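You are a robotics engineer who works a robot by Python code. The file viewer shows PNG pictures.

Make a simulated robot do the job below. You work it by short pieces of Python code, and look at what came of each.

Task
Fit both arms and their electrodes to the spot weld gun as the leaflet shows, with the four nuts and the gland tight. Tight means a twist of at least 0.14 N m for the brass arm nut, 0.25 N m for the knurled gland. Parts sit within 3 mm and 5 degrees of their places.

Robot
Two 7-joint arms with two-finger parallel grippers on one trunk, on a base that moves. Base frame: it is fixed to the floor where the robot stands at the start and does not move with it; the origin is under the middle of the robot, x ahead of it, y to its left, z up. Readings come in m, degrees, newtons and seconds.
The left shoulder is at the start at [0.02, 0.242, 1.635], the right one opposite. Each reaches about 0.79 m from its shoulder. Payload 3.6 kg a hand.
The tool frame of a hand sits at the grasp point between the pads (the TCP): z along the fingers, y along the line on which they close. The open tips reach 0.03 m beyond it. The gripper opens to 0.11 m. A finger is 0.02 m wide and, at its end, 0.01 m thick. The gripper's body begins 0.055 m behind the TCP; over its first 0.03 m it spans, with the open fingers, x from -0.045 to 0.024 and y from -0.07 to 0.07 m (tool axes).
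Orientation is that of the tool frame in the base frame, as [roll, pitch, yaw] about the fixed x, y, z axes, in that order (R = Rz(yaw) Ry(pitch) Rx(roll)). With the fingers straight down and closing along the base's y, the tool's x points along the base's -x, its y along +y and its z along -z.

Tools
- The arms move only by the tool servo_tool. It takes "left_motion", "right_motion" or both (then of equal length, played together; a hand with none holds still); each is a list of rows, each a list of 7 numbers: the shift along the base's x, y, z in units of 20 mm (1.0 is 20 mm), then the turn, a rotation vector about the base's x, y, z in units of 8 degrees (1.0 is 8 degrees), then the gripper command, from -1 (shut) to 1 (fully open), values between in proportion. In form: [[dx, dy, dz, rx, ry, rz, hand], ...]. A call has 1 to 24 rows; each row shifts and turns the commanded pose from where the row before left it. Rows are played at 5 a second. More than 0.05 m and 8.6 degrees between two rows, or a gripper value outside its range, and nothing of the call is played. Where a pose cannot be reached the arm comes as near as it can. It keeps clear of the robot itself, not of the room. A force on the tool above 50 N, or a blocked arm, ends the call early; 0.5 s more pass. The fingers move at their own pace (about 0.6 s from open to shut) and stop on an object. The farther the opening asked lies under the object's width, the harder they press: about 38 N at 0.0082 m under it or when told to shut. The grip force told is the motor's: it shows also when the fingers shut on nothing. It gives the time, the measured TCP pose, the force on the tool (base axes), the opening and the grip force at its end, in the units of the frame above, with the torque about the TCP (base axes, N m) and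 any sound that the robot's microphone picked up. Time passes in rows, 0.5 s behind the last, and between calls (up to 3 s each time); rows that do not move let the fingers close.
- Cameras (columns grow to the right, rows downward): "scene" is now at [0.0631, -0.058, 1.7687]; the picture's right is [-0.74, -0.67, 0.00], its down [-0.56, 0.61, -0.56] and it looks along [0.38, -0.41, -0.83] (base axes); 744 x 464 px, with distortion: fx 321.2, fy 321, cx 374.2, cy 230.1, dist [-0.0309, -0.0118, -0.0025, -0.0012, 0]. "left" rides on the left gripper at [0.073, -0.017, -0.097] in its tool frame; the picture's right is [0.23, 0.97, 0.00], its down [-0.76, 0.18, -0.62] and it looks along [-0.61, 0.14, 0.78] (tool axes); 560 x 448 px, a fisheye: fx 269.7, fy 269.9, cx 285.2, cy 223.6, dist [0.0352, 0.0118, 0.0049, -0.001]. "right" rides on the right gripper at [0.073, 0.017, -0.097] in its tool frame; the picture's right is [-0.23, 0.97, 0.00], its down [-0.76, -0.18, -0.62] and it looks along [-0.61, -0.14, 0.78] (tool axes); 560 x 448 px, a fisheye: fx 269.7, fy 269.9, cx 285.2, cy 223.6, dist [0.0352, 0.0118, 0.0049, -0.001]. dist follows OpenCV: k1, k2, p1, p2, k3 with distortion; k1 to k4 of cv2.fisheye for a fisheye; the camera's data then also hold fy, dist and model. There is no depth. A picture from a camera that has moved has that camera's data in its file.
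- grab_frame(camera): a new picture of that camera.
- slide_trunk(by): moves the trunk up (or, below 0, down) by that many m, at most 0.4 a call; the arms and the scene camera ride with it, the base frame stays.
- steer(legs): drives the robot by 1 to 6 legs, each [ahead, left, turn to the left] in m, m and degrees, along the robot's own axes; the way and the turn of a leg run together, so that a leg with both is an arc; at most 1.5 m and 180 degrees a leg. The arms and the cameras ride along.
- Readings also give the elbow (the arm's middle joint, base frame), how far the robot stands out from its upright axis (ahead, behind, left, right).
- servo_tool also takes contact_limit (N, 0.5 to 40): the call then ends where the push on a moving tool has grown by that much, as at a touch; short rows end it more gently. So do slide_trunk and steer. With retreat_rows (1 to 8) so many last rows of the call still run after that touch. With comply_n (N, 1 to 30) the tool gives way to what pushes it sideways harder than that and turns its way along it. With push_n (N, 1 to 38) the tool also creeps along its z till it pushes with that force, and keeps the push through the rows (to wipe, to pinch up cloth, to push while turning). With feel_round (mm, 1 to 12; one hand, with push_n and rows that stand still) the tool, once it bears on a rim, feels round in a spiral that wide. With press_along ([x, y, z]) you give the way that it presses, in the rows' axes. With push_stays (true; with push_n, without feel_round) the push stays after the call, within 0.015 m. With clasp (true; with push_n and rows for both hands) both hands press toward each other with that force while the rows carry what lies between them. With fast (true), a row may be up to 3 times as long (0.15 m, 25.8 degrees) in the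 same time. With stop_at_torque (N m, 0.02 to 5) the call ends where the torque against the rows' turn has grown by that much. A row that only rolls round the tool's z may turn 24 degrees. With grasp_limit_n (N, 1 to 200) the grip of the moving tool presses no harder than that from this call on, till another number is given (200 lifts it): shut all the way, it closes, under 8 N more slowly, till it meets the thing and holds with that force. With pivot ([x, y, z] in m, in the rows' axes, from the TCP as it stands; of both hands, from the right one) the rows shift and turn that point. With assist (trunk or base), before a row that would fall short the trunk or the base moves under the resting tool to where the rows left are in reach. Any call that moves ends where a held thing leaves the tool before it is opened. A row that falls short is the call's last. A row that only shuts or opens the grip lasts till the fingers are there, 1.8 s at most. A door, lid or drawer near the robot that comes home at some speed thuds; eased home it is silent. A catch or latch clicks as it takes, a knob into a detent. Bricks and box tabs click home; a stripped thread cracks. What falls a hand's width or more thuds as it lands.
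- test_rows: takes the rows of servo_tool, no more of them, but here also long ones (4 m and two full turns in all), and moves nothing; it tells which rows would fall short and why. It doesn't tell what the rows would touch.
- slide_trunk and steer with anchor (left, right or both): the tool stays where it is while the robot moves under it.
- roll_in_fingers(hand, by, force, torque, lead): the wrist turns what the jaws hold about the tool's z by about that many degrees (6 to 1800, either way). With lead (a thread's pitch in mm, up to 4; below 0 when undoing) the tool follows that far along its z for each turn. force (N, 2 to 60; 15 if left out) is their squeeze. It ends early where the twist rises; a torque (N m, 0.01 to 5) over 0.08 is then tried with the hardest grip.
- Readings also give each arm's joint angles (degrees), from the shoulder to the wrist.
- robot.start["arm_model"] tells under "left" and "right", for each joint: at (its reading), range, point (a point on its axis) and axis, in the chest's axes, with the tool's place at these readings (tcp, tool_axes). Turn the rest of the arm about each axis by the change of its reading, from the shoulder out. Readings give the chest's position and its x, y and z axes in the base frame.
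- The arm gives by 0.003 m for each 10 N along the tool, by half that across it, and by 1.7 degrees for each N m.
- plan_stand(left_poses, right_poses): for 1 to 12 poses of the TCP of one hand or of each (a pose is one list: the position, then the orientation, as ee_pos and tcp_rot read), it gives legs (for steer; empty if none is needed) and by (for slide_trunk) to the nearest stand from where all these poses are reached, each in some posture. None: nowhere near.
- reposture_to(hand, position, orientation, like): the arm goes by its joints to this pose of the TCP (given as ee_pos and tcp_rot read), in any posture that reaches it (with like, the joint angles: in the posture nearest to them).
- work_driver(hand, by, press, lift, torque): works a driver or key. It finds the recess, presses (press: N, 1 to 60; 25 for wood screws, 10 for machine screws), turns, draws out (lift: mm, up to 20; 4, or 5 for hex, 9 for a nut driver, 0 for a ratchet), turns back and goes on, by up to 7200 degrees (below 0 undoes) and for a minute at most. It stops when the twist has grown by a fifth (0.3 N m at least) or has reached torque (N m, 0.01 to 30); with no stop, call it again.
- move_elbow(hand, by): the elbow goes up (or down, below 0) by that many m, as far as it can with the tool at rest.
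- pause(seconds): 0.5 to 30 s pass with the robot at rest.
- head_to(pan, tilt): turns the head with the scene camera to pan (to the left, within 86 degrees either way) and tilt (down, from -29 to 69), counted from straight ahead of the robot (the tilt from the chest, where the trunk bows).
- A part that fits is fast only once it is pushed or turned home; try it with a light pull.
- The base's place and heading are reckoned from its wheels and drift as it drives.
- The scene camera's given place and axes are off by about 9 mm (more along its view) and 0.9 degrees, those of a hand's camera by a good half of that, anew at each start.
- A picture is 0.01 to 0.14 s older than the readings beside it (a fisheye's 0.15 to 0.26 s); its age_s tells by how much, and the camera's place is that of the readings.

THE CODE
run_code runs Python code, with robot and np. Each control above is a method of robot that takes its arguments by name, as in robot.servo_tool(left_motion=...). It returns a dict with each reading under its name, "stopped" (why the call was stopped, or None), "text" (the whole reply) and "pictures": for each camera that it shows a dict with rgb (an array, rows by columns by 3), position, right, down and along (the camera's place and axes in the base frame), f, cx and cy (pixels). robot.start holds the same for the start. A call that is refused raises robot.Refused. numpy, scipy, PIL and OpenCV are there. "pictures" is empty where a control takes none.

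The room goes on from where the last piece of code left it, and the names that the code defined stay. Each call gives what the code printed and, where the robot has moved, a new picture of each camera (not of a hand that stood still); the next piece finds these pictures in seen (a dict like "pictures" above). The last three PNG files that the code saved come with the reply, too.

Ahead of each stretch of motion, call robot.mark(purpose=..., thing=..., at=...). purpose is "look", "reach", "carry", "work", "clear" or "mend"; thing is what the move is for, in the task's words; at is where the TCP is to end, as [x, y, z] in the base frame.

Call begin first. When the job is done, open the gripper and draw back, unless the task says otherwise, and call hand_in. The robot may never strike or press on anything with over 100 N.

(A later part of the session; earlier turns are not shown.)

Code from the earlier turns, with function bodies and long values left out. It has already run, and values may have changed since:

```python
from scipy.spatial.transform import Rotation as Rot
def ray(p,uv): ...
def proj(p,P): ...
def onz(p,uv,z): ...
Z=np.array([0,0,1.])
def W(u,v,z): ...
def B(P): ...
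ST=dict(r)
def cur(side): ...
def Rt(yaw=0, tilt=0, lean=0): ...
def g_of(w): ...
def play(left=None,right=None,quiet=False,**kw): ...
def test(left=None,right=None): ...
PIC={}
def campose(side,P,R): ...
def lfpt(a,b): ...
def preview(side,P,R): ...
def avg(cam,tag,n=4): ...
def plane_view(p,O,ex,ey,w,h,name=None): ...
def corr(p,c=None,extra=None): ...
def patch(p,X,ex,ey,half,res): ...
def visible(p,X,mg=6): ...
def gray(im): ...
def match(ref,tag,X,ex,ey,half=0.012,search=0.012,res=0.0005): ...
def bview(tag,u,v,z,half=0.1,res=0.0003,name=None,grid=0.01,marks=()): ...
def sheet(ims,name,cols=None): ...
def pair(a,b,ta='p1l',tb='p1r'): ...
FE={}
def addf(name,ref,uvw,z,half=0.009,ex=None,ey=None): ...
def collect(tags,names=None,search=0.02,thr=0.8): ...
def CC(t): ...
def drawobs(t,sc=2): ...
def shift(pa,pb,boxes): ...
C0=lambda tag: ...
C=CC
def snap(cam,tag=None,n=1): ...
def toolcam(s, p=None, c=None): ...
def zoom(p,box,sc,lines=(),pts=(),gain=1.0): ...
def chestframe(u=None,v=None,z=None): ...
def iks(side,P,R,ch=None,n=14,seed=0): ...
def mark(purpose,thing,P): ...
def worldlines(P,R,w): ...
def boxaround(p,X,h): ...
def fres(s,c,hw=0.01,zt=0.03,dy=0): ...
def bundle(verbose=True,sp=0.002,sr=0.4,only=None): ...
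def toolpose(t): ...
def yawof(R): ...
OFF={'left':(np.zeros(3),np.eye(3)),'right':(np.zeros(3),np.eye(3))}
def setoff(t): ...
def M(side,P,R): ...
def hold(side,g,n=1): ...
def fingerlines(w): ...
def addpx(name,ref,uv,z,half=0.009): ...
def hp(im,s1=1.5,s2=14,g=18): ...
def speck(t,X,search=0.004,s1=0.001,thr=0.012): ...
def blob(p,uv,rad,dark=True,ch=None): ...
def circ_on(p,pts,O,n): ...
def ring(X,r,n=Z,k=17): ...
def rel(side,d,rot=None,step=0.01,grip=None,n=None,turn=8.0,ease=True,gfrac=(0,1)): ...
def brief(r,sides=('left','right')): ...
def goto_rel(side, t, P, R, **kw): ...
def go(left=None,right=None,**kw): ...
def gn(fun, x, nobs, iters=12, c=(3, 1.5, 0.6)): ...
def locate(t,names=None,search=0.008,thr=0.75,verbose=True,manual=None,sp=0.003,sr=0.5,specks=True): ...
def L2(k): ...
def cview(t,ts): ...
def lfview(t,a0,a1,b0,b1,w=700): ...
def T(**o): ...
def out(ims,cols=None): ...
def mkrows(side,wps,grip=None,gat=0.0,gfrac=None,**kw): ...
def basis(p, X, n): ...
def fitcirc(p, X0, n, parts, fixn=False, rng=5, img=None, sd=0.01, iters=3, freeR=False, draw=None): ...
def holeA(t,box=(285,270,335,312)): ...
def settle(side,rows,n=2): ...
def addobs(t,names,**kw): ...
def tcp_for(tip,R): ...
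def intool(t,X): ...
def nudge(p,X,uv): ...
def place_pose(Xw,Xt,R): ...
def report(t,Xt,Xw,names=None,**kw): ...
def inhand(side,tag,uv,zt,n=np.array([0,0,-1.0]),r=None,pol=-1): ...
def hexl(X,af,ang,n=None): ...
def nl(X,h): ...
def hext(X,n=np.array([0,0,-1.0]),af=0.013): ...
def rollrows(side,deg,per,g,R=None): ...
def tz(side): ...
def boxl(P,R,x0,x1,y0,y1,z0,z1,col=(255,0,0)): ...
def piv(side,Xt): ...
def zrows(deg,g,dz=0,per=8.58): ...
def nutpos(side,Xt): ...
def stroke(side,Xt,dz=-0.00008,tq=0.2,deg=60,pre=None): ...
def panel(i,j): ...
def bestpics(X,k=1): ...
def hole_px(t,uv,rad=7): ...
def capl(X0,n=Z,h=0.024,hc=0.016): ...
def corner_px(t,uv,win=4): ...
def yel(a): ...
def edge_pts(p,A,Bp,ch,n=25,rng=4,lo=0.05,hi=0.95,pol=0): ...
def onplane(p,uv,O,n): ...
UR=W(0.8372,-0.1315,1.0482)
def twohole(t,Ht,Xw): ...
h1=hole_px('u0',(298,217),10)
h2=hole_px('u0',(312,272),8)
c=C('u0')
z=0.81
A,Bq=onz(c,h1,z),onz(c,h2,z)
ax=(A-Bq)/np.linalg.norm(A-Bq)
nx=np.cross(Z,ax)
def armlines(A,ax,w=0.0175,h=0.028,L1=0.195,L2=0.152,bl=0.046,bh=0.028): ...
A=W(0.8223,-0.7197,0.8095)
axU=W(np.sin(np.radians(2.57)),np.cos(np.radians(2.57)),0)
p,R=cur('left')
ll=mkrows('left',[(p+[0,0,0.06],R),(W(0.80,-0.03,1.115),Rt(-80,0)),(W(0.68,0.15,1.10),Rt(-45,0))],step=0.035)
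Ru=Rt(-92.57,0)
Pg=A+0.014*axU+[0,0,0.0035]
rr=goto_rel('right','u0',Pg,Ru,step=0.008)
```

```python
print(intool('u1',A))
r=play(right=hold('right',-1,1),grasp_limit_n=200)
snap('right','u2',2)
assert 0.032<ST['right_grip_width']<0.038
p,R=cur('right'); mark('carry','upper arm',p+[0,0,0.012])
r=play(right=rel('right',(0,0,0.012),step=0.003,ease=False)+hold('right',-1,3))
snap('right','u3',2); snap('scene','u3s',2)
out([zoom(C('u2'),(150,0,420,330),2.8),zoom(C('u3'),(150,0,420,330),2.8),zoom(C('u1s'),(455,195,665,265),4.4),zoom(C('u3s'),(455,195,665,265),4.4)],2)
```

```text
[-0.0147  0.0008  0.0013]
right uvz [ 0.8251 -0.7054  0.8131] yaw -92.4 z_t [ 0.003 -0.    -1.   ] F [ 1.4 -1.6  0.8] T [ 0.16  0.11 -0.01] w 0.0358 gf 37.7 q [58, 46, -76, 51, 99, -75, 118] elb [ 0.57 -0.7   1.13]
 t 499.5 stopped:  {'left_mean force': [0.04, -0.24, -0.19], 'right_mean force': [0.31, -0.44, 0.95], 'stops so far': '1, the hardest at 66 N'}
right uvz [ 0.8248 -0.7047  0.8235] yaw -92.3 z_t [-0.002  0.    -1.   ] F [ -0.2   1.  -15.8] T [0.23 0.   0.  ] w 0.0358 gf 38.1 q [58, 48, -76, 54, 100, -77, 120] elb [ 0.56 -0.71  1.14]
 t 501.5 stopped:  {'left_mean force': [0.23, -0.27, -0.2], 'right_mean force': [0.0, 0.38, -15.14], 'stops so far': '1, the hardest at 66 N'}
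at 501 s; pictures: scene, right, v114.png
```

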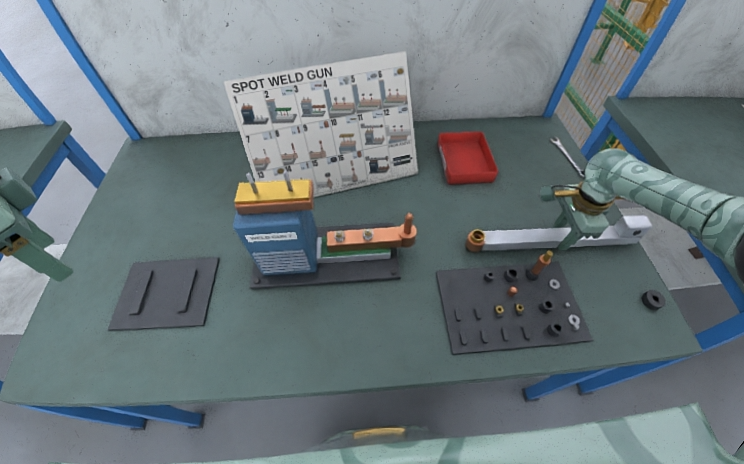

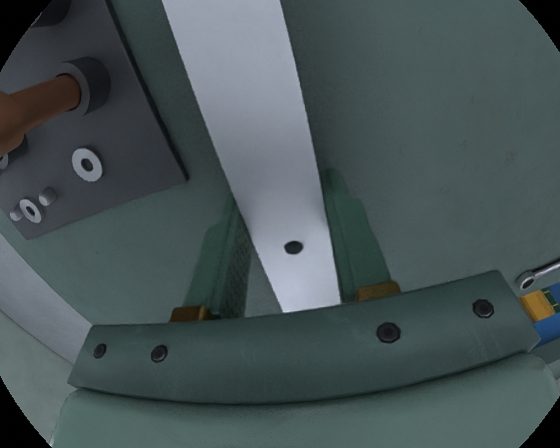

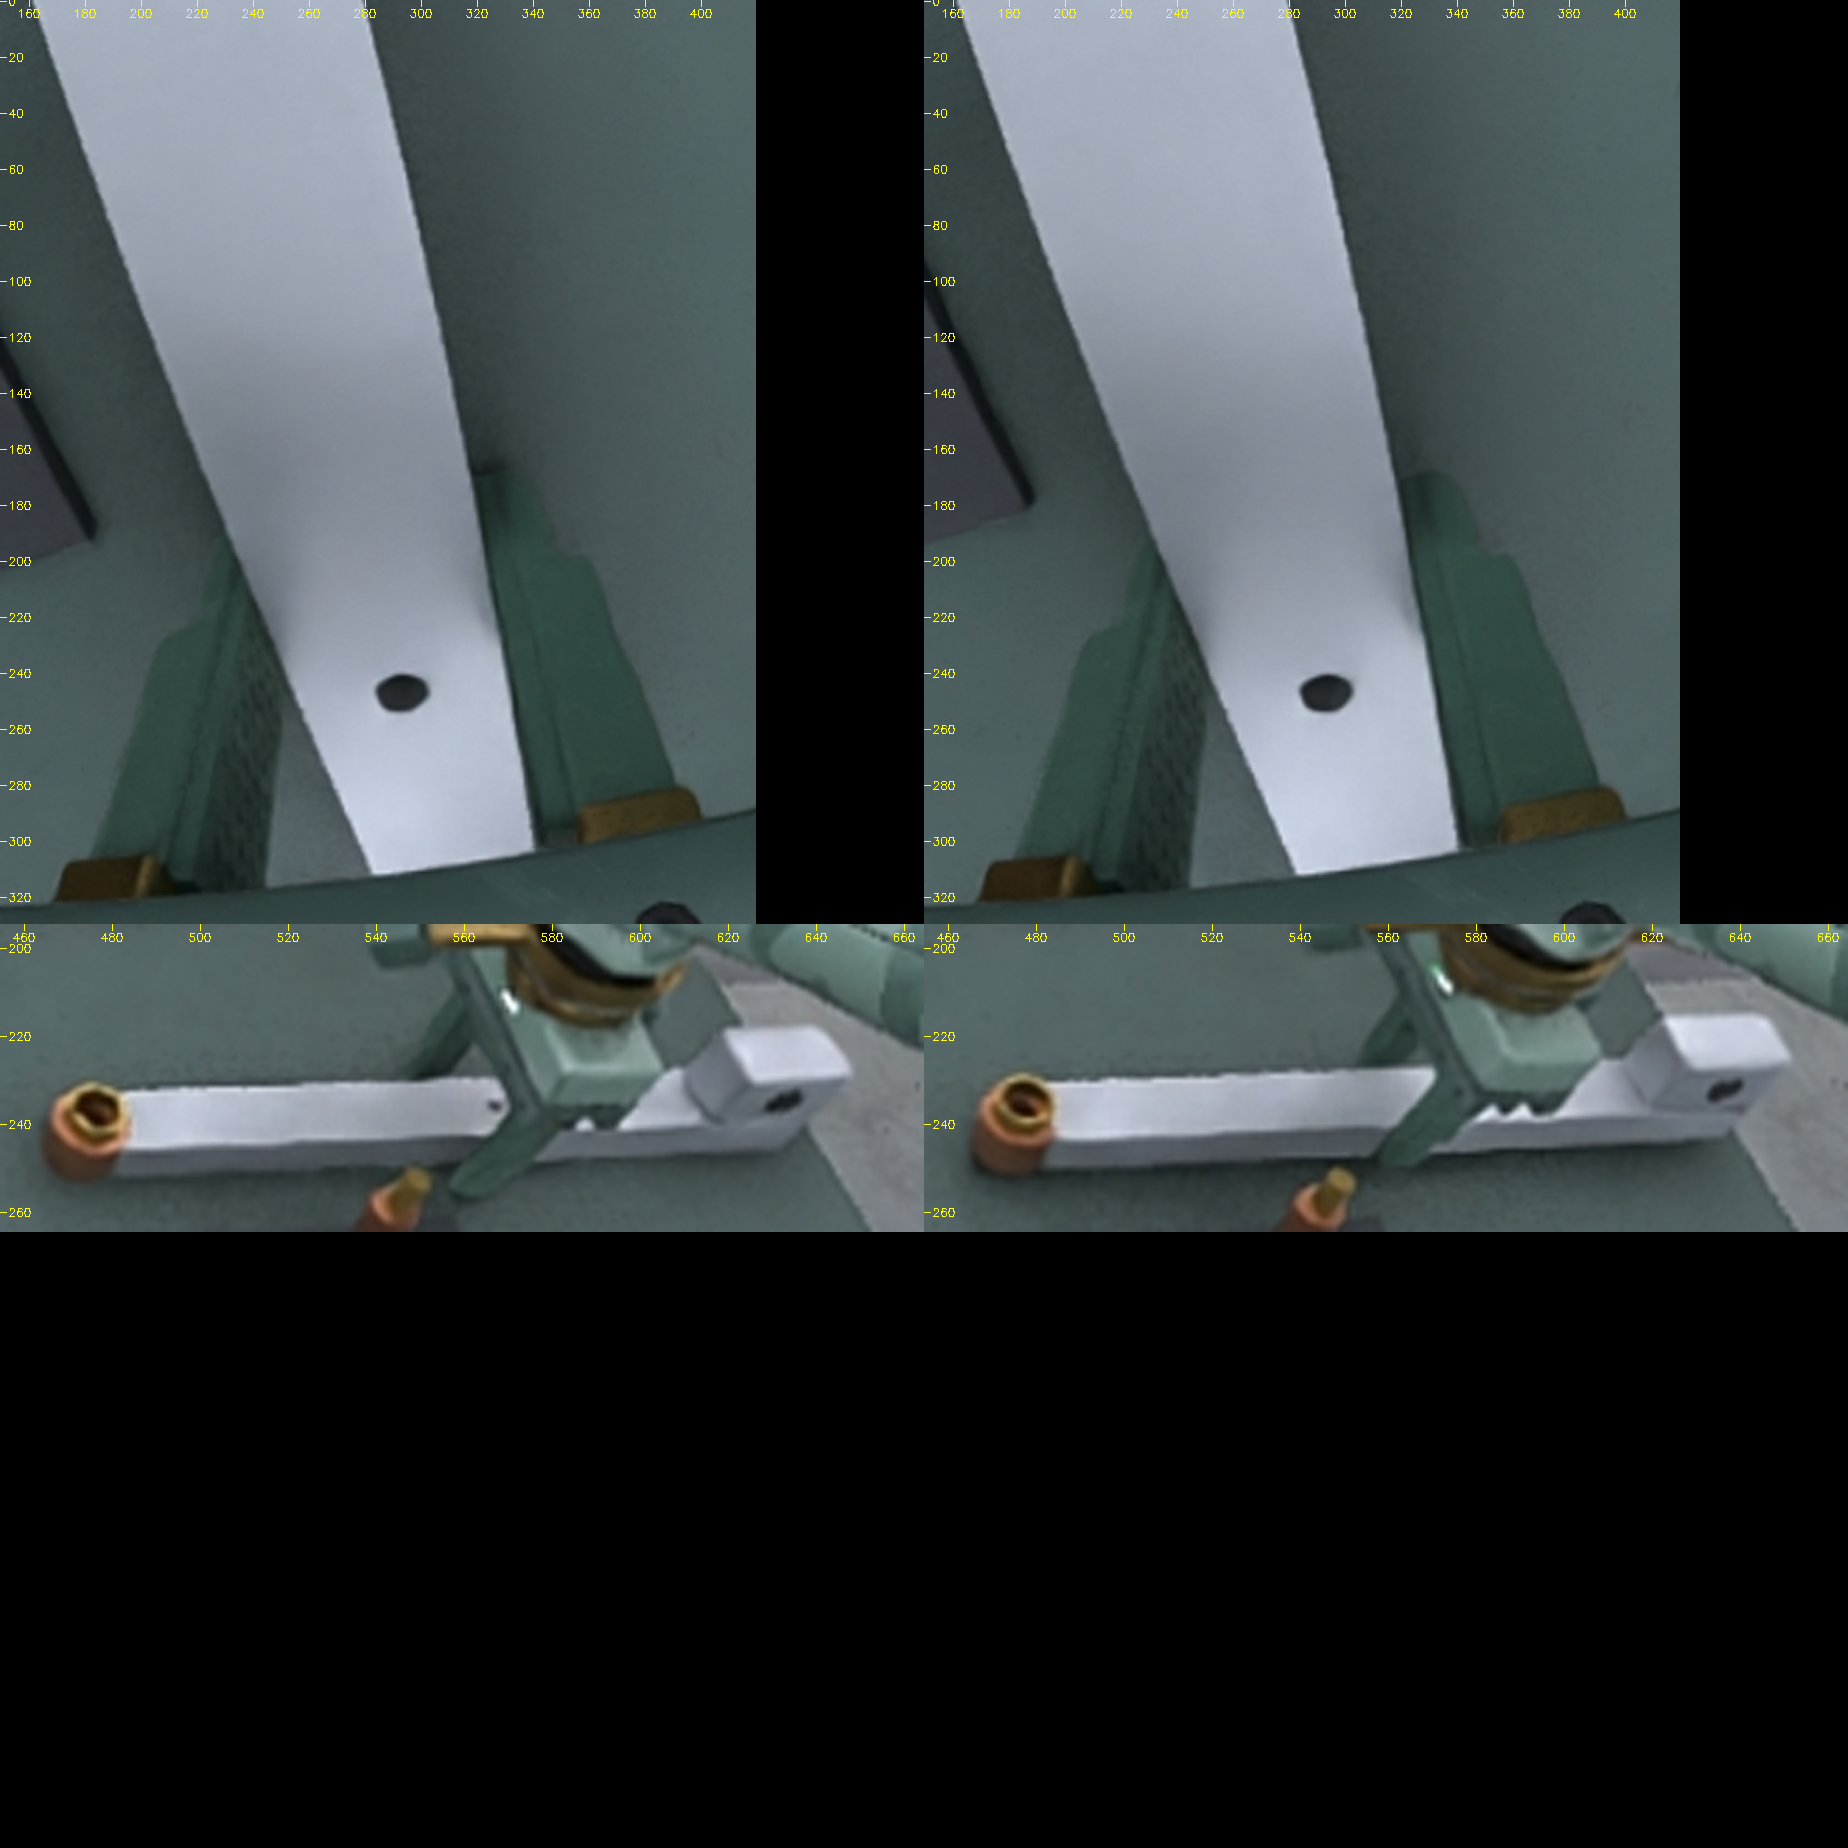

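```python
p,R=cur('right'); mark('reach','upper arm',p-0.015*axU-[0,0,0.0105])
r=play(right=rel('right',(0,0,-0.012),step=0.004,ease=False)+hold('right',-1,1))
g=g_of(0.044); d=B(-0.0148*axU)
r=play(right=hold('right',g,1)+rel('right',(d[0],d[1],0),n=2,ease=False,grip=g)+hold('right',g,1)+hold('right',-1,1))
snap('right','u4',2)
assert 0.032<ST['right_grip_width']<0.038
p,R=cur('right'); mark('carry','upper arm',p+[0,0,0.02])
r=play(right=rel('right',(0,0,0.02),step=0.005)+hold('right',-1,2))
snap('right','u5',2); snap('scene','u5s',2)
out([zoom(C('u4'),(150,0,420,330),2.8),zoom(C('u5'),(150,0,420,330),2.8)],2)
```

```text
right uvz [ 0.8243 -0.705   0.8129] yaw -92.3 z_t [-0.  0. -1.] F [ -1.1  -0.4 -11.6] T [ 0.18 -0.05 -0.01] w 0.0358 gf 38.0 q [58, 46, -75, 51, 99, -76, 118] elb [ 0.56 -0.7   1.14]
 t 502.4 stopped:  {'stops so far': '1, the hardest at 66 N'}
right uvz [ 0.8242 -0.7187  0.8132] yaw -92.3 z_t [ 0.     0.002 -1.   ] F [-3.2  2.   2.5] T [ 0.17 -0.19  0.04] w 0.0358 gf 38.5 q [57, 46, -74, 48, 100, -76, 115] elb [ 0.56 -0.7   1.13]
 t 504.7 stopped:  {'left_mean force': [0.17, 0.29, -0.01], 'right_mean force': [0.09, 1.17, 0.97], 'stops so far': '1, the hardest at 66 N'}
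right uvz [ 0.8255 -0.7184  0.8335] yaw -92.3 z_t [ 0.005  0.002 -1.   ] F [ -0.1  -0.4 -15.8] T [-0.02 -0.02  0.02] w 0.0358 gf 38.0 q [58, 49, -74, 53, 100, -78, 119] elb [ 0.56 -0.71  1.14]
 t 506.9 stopped:  {'left_mean force': [0.02, -0.22, -0.09], 'right_mean force': [-0.15, 0.08, -15.04], 'stops so far': '1, the hardest at 66 N'}
at 507 s; pictures: scene, right, v115.png
```

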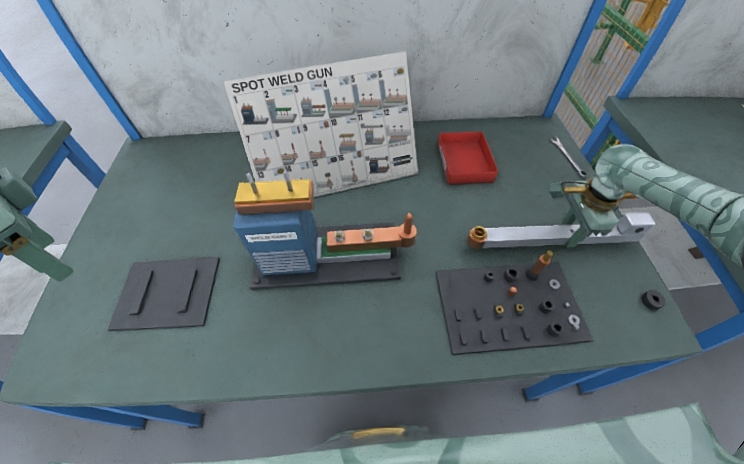

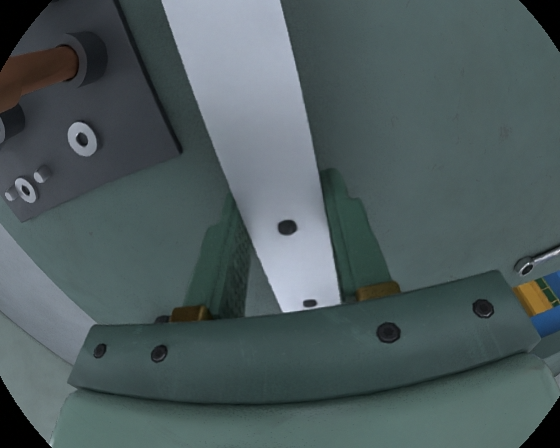

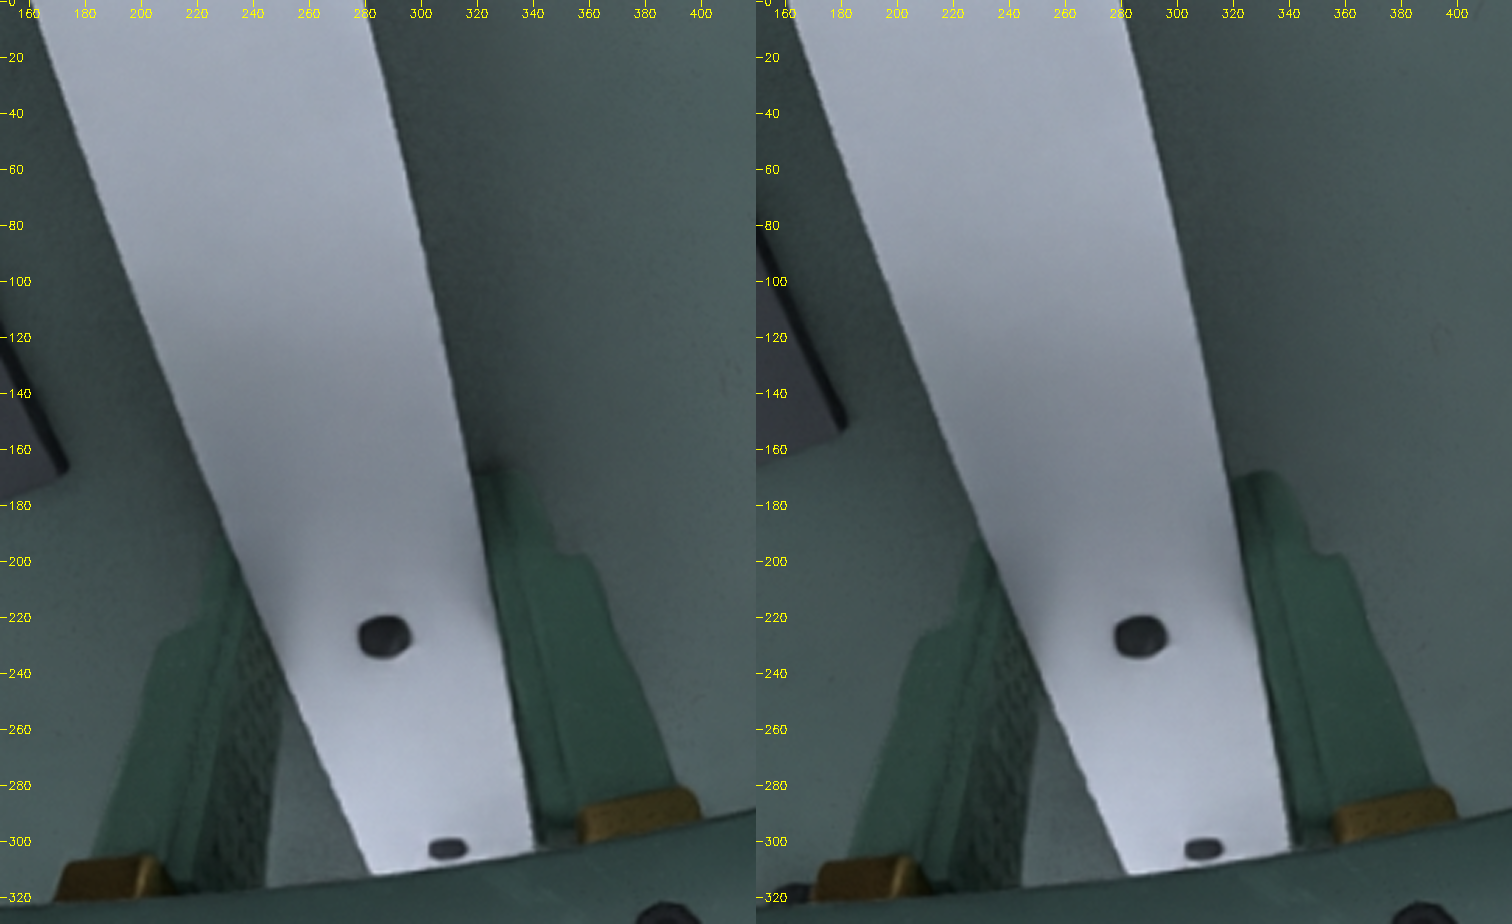

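```python
tc=toolcam('right',PIC['u5']); n_=np.array([0,0,-1.])
ha=hole_px('u5',(287,227),13); hb=hole_px('u5',(309.5,303),8); print(ha,hb)
for z in (0.0,0.002,0.004):
    a,b=onplane(tc,ha,np.array([0,0,z]),n_),onplane(tc,hb,np.array([0,0,z]),n_); print(z,a,b,np.linalg.norm(a-b))
UH=[onplane(tc,hb,np.array([0,0,0.0018]),n_),onplane(tc,ha,np.array([0,0,0.0018]),n_)]
Rp=Rt(90,0); OFF['right']=(W(-0.002,0,-0.0015),np.eye(3))
Ph=place_pose(UR+[0,0,0.029+0.014],UH[1],Rp)-OFF['right'][0]; print(B(Ph))
p,R=cur('right'); mark('carry','upper arm',Ph)
wps=[(p+W(0,0.003,0.10),R),(W(0.828,-0.69,0.985),Rt(-70,0)),(W(0.83,-0.62,1.04),Rt(0,0)),(W(0.835,-0.52,1.09),Rt(62,0)),(W(0.838,-0.42,1.112),Rt(88,0)),(Ph+W(0,-0.03,0.016),Rp),(Ph,Rp)]
rows=mkrows('right',wps,step=0.025,turn=6.5); print(len(rows))
r=go(right=settle('right',rows,3))
snap('right','u6',2); snap('scene','u6s',2)
```

```text
[286.7246 226.893 ] [309.4709 302.8774]
0.0 [-0.0003  0.0004  0.    ] [-0.0587  0.0004  0.    ] 0.058452549723654004
0.002 [-0.0019  0.0001  0.002 ] [-0.0616  0.0001  0.002 ] 0.0597408818877102
0.004 [-0.0035 -0.0003  0.004 ] [-0.0645 -0.0003  0.004 ] 0.06102921405176638
[ 0.8393 -0.1332  1.0945]
45
right uvz [ 0.8375 -0.1324  1.0941] yaw 89.9 z_t [-0.002  0.003 -1.   ] F [  0.4   0.1 -15.2] T [ 0.   -0.01  0.01] w 0.0358 gf 38.2 q [87, -23, -65, 35, 106, -124, 7] elb [ 0.65 -0.35  1.25]
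 t 518.3 stopped:  {'left_mean force': [-0.11, -0.05, -0.05], 'right_mean force': [0.26, -0.1, -15.66], 'stops so far': '1, the hardest at 66 N'}
at 518 s; pictures: scene, right
```

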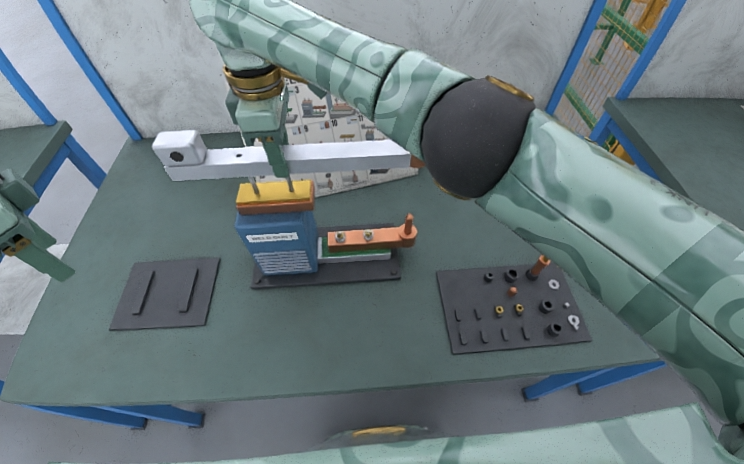

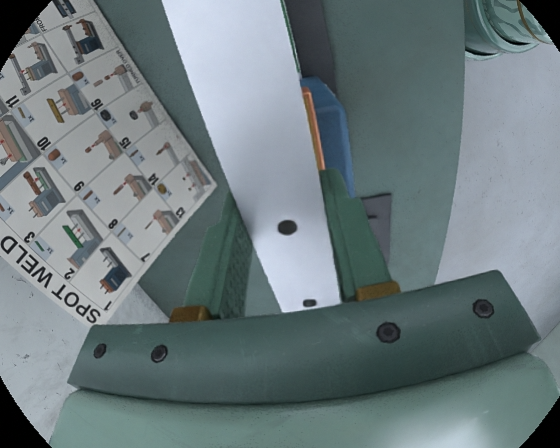

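```python
from scipy.optimize import least_squares
def armfit(t,x0=None):
    tc=toolcam('right',PIC[t]); ha=hole_px(t,(287,227),13); hb=hole_px(t,(309.5,303),8)
    A0=np.array([-0.0022,0,0.0024]); ex_=np.array([1.,0,0]); ey_=np.array([0,1.,0]); E=[]
    for s,lo,hi in [(1,0.012,0.085),(-1,0.012,0.085),(-1,-0.06,-0.025)]:
        e,st=edge_pts(tc,A0+s*0.018*ey_+lo*ex_,A0+s*0.018*ey_+hi*ex_,lambda a:a[...,2],rng=4,n=25,lo=0,hi=1); k=st>0.4*np.median(st); E.append((s,ray(tc,e[k])))
    def pose(x): return x[:3],Rot.from_rotvec([0,x[3],x[4]]).as_matrix()
    def f(x):
        A,Rr=pose(x); o=[proj(tc,A)-ha,proj(tc,A-0.06*Rr[:,0])-hb]
        for s,d in E:
            n=np.cross(A+s*x[5]*Rr[:,1]-tc['position'],Rr[:,0]); n/=np.linalg.norm(n); o.append(270*(d@n)*0.5)
        return np.concatenate(o+[[(x[5]-0.018)/0.0002]])
    s=least_squares(f,np.r_[A0,0,0,0.018],loss='soft_l1',f_scale=0.3,x_scale=1e-3); A,Rr=pose(s.x)
    print('arm in tool',A,np.degrees(s.x[3:5]),s.x[5],np.abs(s.fun).mean()); return A,Rr
for t in ['u4','u5','u6']: Ah,Rh=armfit(t)
UH=[Ah-0.06*Rh[:,0],Ah]
UL=W(0.8372,-0.0722,1.0482); UR=W(0.837,-0.1322,1.0482)
locate('u6',None,sp=0.002,sr=0.3)
UB=[x+0.029*Rh[:,2] for x in UH]
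e,ang=twohole('u6',UB,[UL,UR])
P,R=toolpose('u6'); L=armlines(P+R@Ah,R@Rh[:,0],w=0.018,L2=0.165,bl=0.053,bh=0.038)
L2=[([FE[k]['X'] for k in ['padFR','padNR','padNL','padFL','padFR']],(0,255,0))]+[([X,X-[0,0,0.043]],(0,255,0)) for X in (UL,UR)]
out([zoom(C('u6s'),(145,115,425,225),6.6,L+L2),zoom(C('u6'),(270,60,380,240),4,L2)],1)
```

```text
arm in tool [-0.0024 -0.0001  0.0027] [-0.1648  0.0241] 0.018007772727584248 0.06863147603754949
arm in tool [-0.0024 -0.0001  0.0027] [-0.1829  0.0472] 0.01800471326634508 0.06273519843809255
arm in tool [-0.0026 -0.0001  0.0029] [-0.0857  0.1409] 0.01801585962465169 0.1204628207261651
u6 17 {'L00': 0.3, 'L01': 0.3, 'L02': 0.3, 'L10': 0.2, 'L11': 0.1, 'L12': 0.1, 'L20': 0.2, 'L21': 0.3, 'L22': 0.3, 'L23': 0.9, 'L30': 0.4, 'L31': 0.1, 'L32': 0.4, 'L40': 0.2, 'L41': 0.2, 'L50': 0.1, 'L51': 0.4}
off right [-2.3  0.6 -1.3] [ 0.02 -0.24 -0.04]
err [-1.55  3.12 12.87] turn needed 0.09 slope 0.3
at 518 s; pictures: v116.png
```

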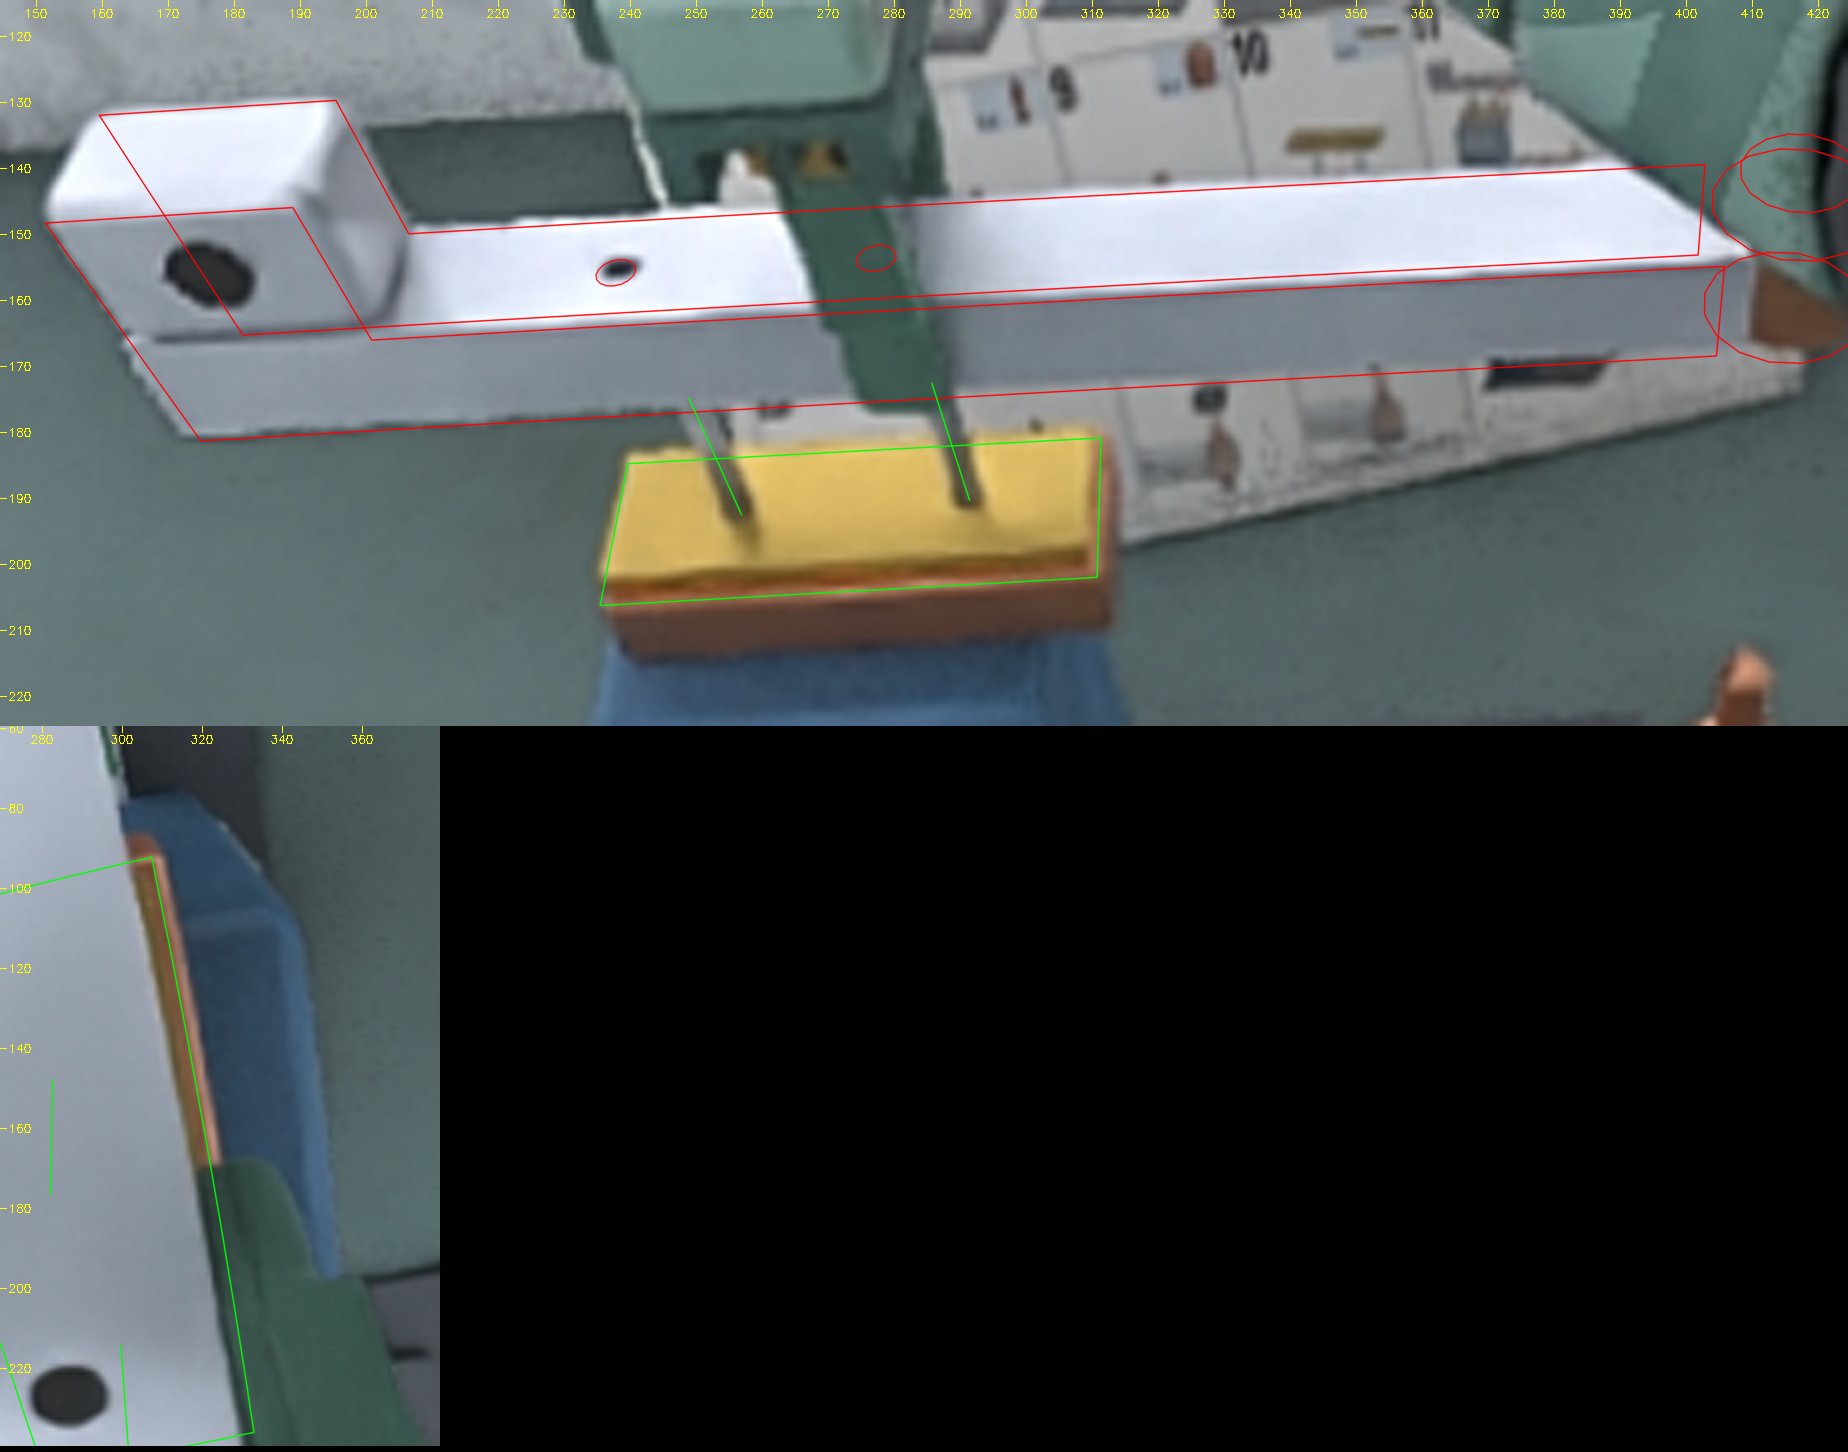

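```python
UB=[x+np.array([0.0008,0,-0.001]) for x in UB]
p,R=cur('right'); mark('carry','upper arm',p+W(0.0015,-0.0023,-0.056))
rows=rel('right',(0.0014,-0.0021,-0.009),rot=(-0.15,0,0.05),n=3,ease=False)+hold('right',-1,2)
r=go(right=rows,contact_limit=4)
snap('right','u7',2); snap('scene','u7s',3)
locate('u7',None,sp=0.002,sr=0.3); e,ang=twohole('u7',UB,[UL,UR])
P,R=toolpose('u7'); L=armlines(P+R@(Ah+[0.0008,0,-0.001]),R@Rh[:,0],w=0.018,L2=0.165,bl=0.053,bh=0.038)
out([zoom(C('u7s'),(225,140,325,215),9,gain=1.0),zoom(C('u7s'),(225,140,325,215),9,L+L2)],2)
```

```text
right uvz [ 0.8396 -0.1336  1.0874] yaw 89.9 z_t [-0.002  0.003 -1.   ] F [  0.9   0.1 -14. ] T [-0.02  0.02  0.02] w 0.0358 gf 38.0 q [86, -22, -65, 34, 104, -122, 6] elb [ 0.65 -0.35  1.24]
 t 519.4 stopped:  {'left_mean force': [-0.12, -0.15, 0.19], 'right_mean force': [0.04, -0.03, -15.56], 'stops so far': '1, the hardest at 66 N'}
u7 16 {'L00': 0.4, 'L02': 0.2, 'L10': 0.2, 'L11': 0.1, 'L12': 0.1, 'L20': 0.1, 'L21': 0.3, 'L22': 0.3, 'L23': 1.0, 'L30': 0.6, 'L31': 0.1, 'L32': 0.4, 'L40': 0.2, 'L41': 0.1, 'L50': 0.1, 'L51': 0.5}
off right [-3.1 -0.6 -4.6] [ 0.01 -0.38 -0.12]
err [-0.08 -0.09  3.93] turn needed 0.17 slope 0.29
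at 519 s; pictures: scene, right, v117.png
```

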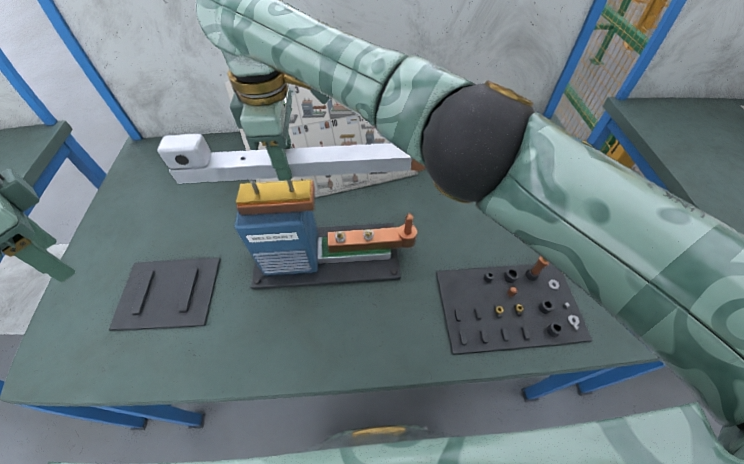

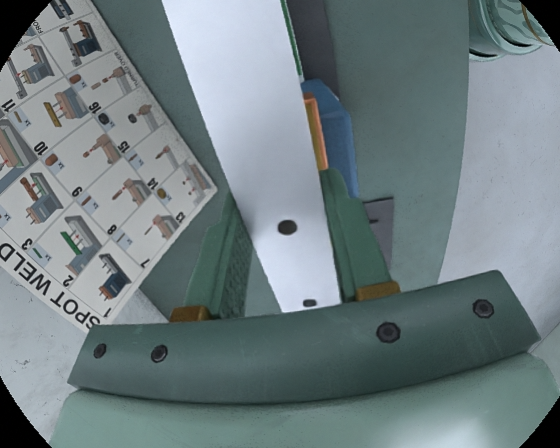

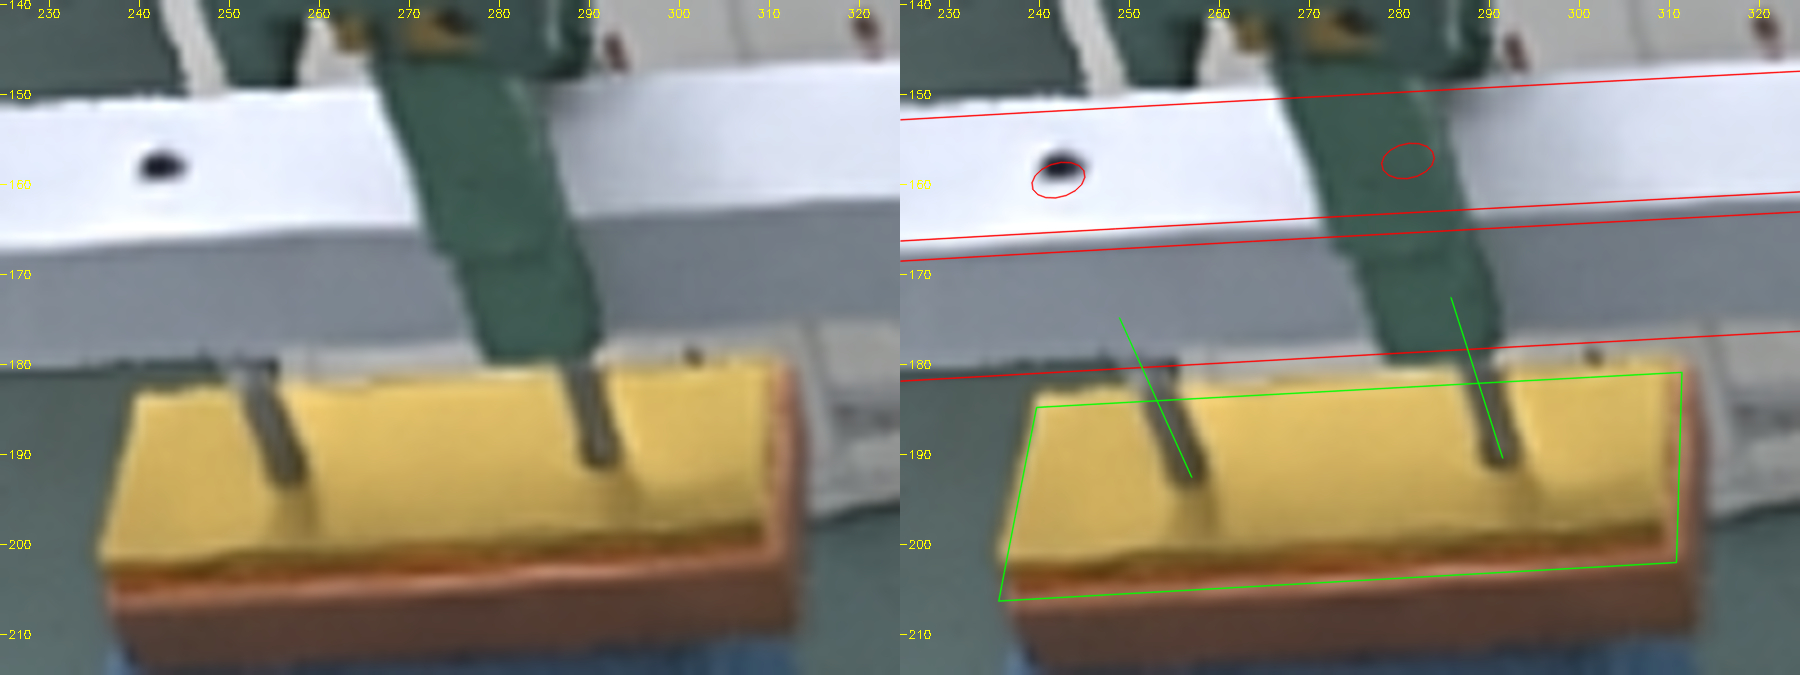

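```python
rows=rel('right',(0,0,-0.001),rot=(0,0,0.1),n=1,ease=False)+[[0,0,-0.06,0,0,0,-1] for i in range(12)]
r=go(right=rows,contact_limit=3)
snap('right','u8',2); snap('scene','u8s',3)
locate('u8',None,sp=0.002,sr=0.3); e,ang=twohole('u8',UB,[UL,UR]); armfit('u8')
P,R=toolpose('u8'); L=armlines(P+R@(Ah+[0.0008,0,-0.001]),R@Rh[:,0],w=0.018,L2=0.165,bl=0.053,bh=0.038)
out([zoom(C('u8s'),(225,140,325,215),9,gain=1.0),zoom(C('u8s'),(225,140,325,215),9,L+L2)],2)
```

```text
right uvz [ 0.8389 -0.1353  1.0776] yaw 89.9 z_t [-0.002  0.005 -1.   ] F [ -1.    2.2 -14.7] T [0.05 0.07 0.03] w 0.0358 gf 37.6 q [85, -22, -65, 36, 104, -122, 6] elb [ 0.65 -0.35  1.24]
 t 521.7 stopped: stopped in row 9 (right hand): the force on the tool changed by as much as was asked; the  {'stops so far': '1, the hardest at 66 N'}
u8 14 {'L00': 0.3, 'L02': 0.1, 'L10': 0.2, 'L11': 0.1, 'L12': 0.0, 'L20': 0.1, 'L21': 0.3, 'L22': 0.2, 'L30': 0.3, 'L31': 0.1, 'L32': 0.3, 'L40': 0.1, 'L41': 0.1, 'L50': 0.2}
off right [-4.2 -0.5 -3.5] [ 0.09 -0.6  -0.08]
err [-1.81 -1.59 -4.68] turn needed 0.13 slope 0.48
arm in tool [-0.0025 -0.0001  0.0028] [-0.0817  0.1458] 0.018010936081023006 0.0955240648651674
at 522 s; pictures: scene, right, v118.png
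```

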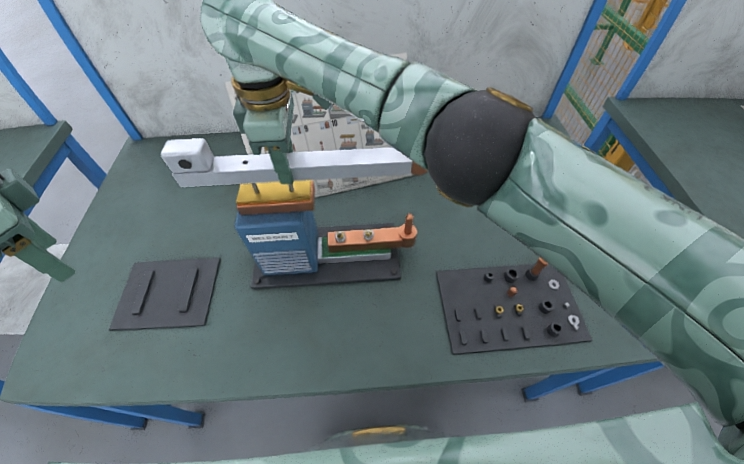

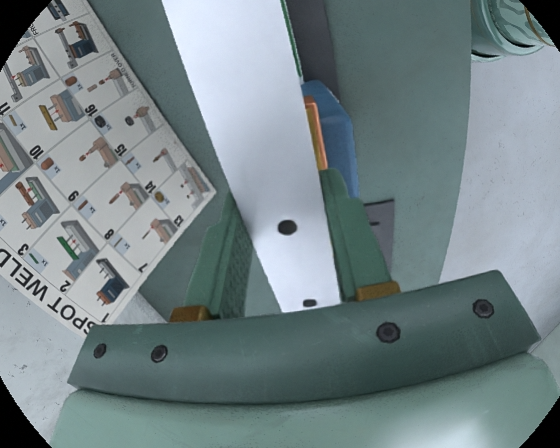

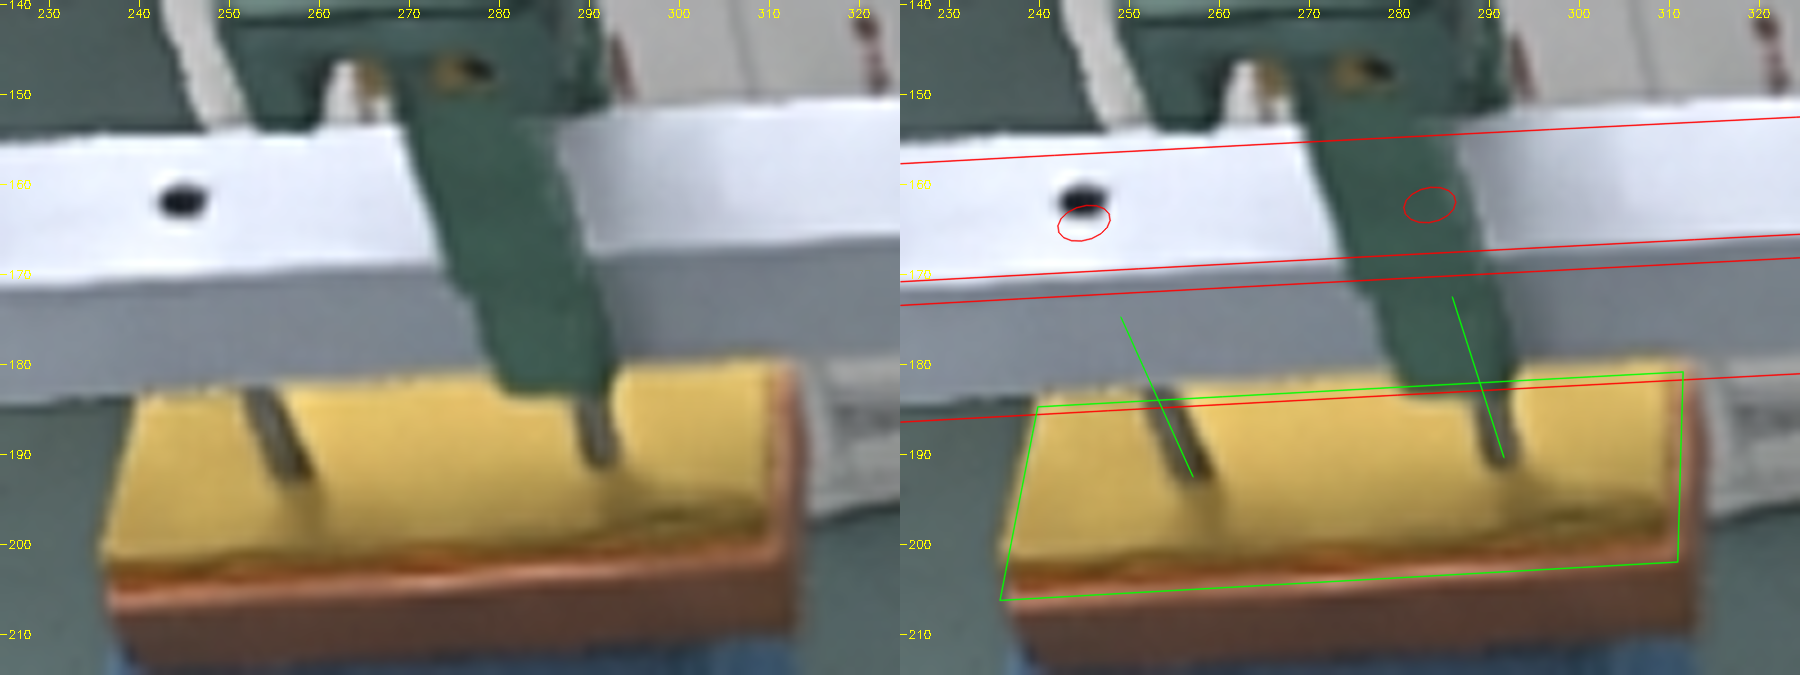

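```python
rows=rel('right',(-0.0002,0.001,0),rot=(-0.15,0,0),n=1,ease=False)+[[0,0.0,-0.075,0,0,0,-1] for i in range(10)]+hold('right',-1,2)
r=go(right=rows,contact_limit=5)
snap('right','u9',2); snap('scene','u9s',3)
locate('u9',None,sp=0.002,sr=0.3); e,ang=twohole('u9',UB,[UL,UR]); armfit('u9')
out([zoom(C('u9s'),(225,140,325,215),9,gain=1.0),zoom(C('u9'),(260,200,340,315),6)],2)
```

```text
right uvz [ 0.8391 -0.1346  1.0759] yaw 90.1 z_t [-0.005 -0.009 -1.   ] F [ -1.9   0.9 -15.4] T [0. 0. 0.] w 0.0358 gf 38.0 q [85, -23, -66, 34, 103, -122, 5] elb [ 0.64 -0.35  1.24]
 t 522.8 stopped: stopped in row 3 (right hand): the force on the tool changed by as much as was asked; the  {'stops so far': '1, the hardest at 66 N'}
u9 15 {'L00': 0.3, 'L02': 0.2, 'L10': 0.2, 'L11': 0.1, 'L12': 0.1, 'L20': 0.1, 'L21': 0.4, 'L22': 0.3, 'L30': 0.3, 'L31': 0.1, 'L32': 0.3, 'L40': 0.1, 'L41': 0.0, 'L50': 0.1, 'L51': 0.9}
off right [-4.8 -0.9 -3.4] [ 0.25 -0.85 -0.02]
err [-2.41 -1.63 -6.63] turn needed -0.12 slope -0.16
arm in tool [-0.0025 -0.0001  0.0029] [-0.093   0.1422] 0.018012378827499585 0.07551798287166274
at 523 s; pictures: scene, v119.png
```

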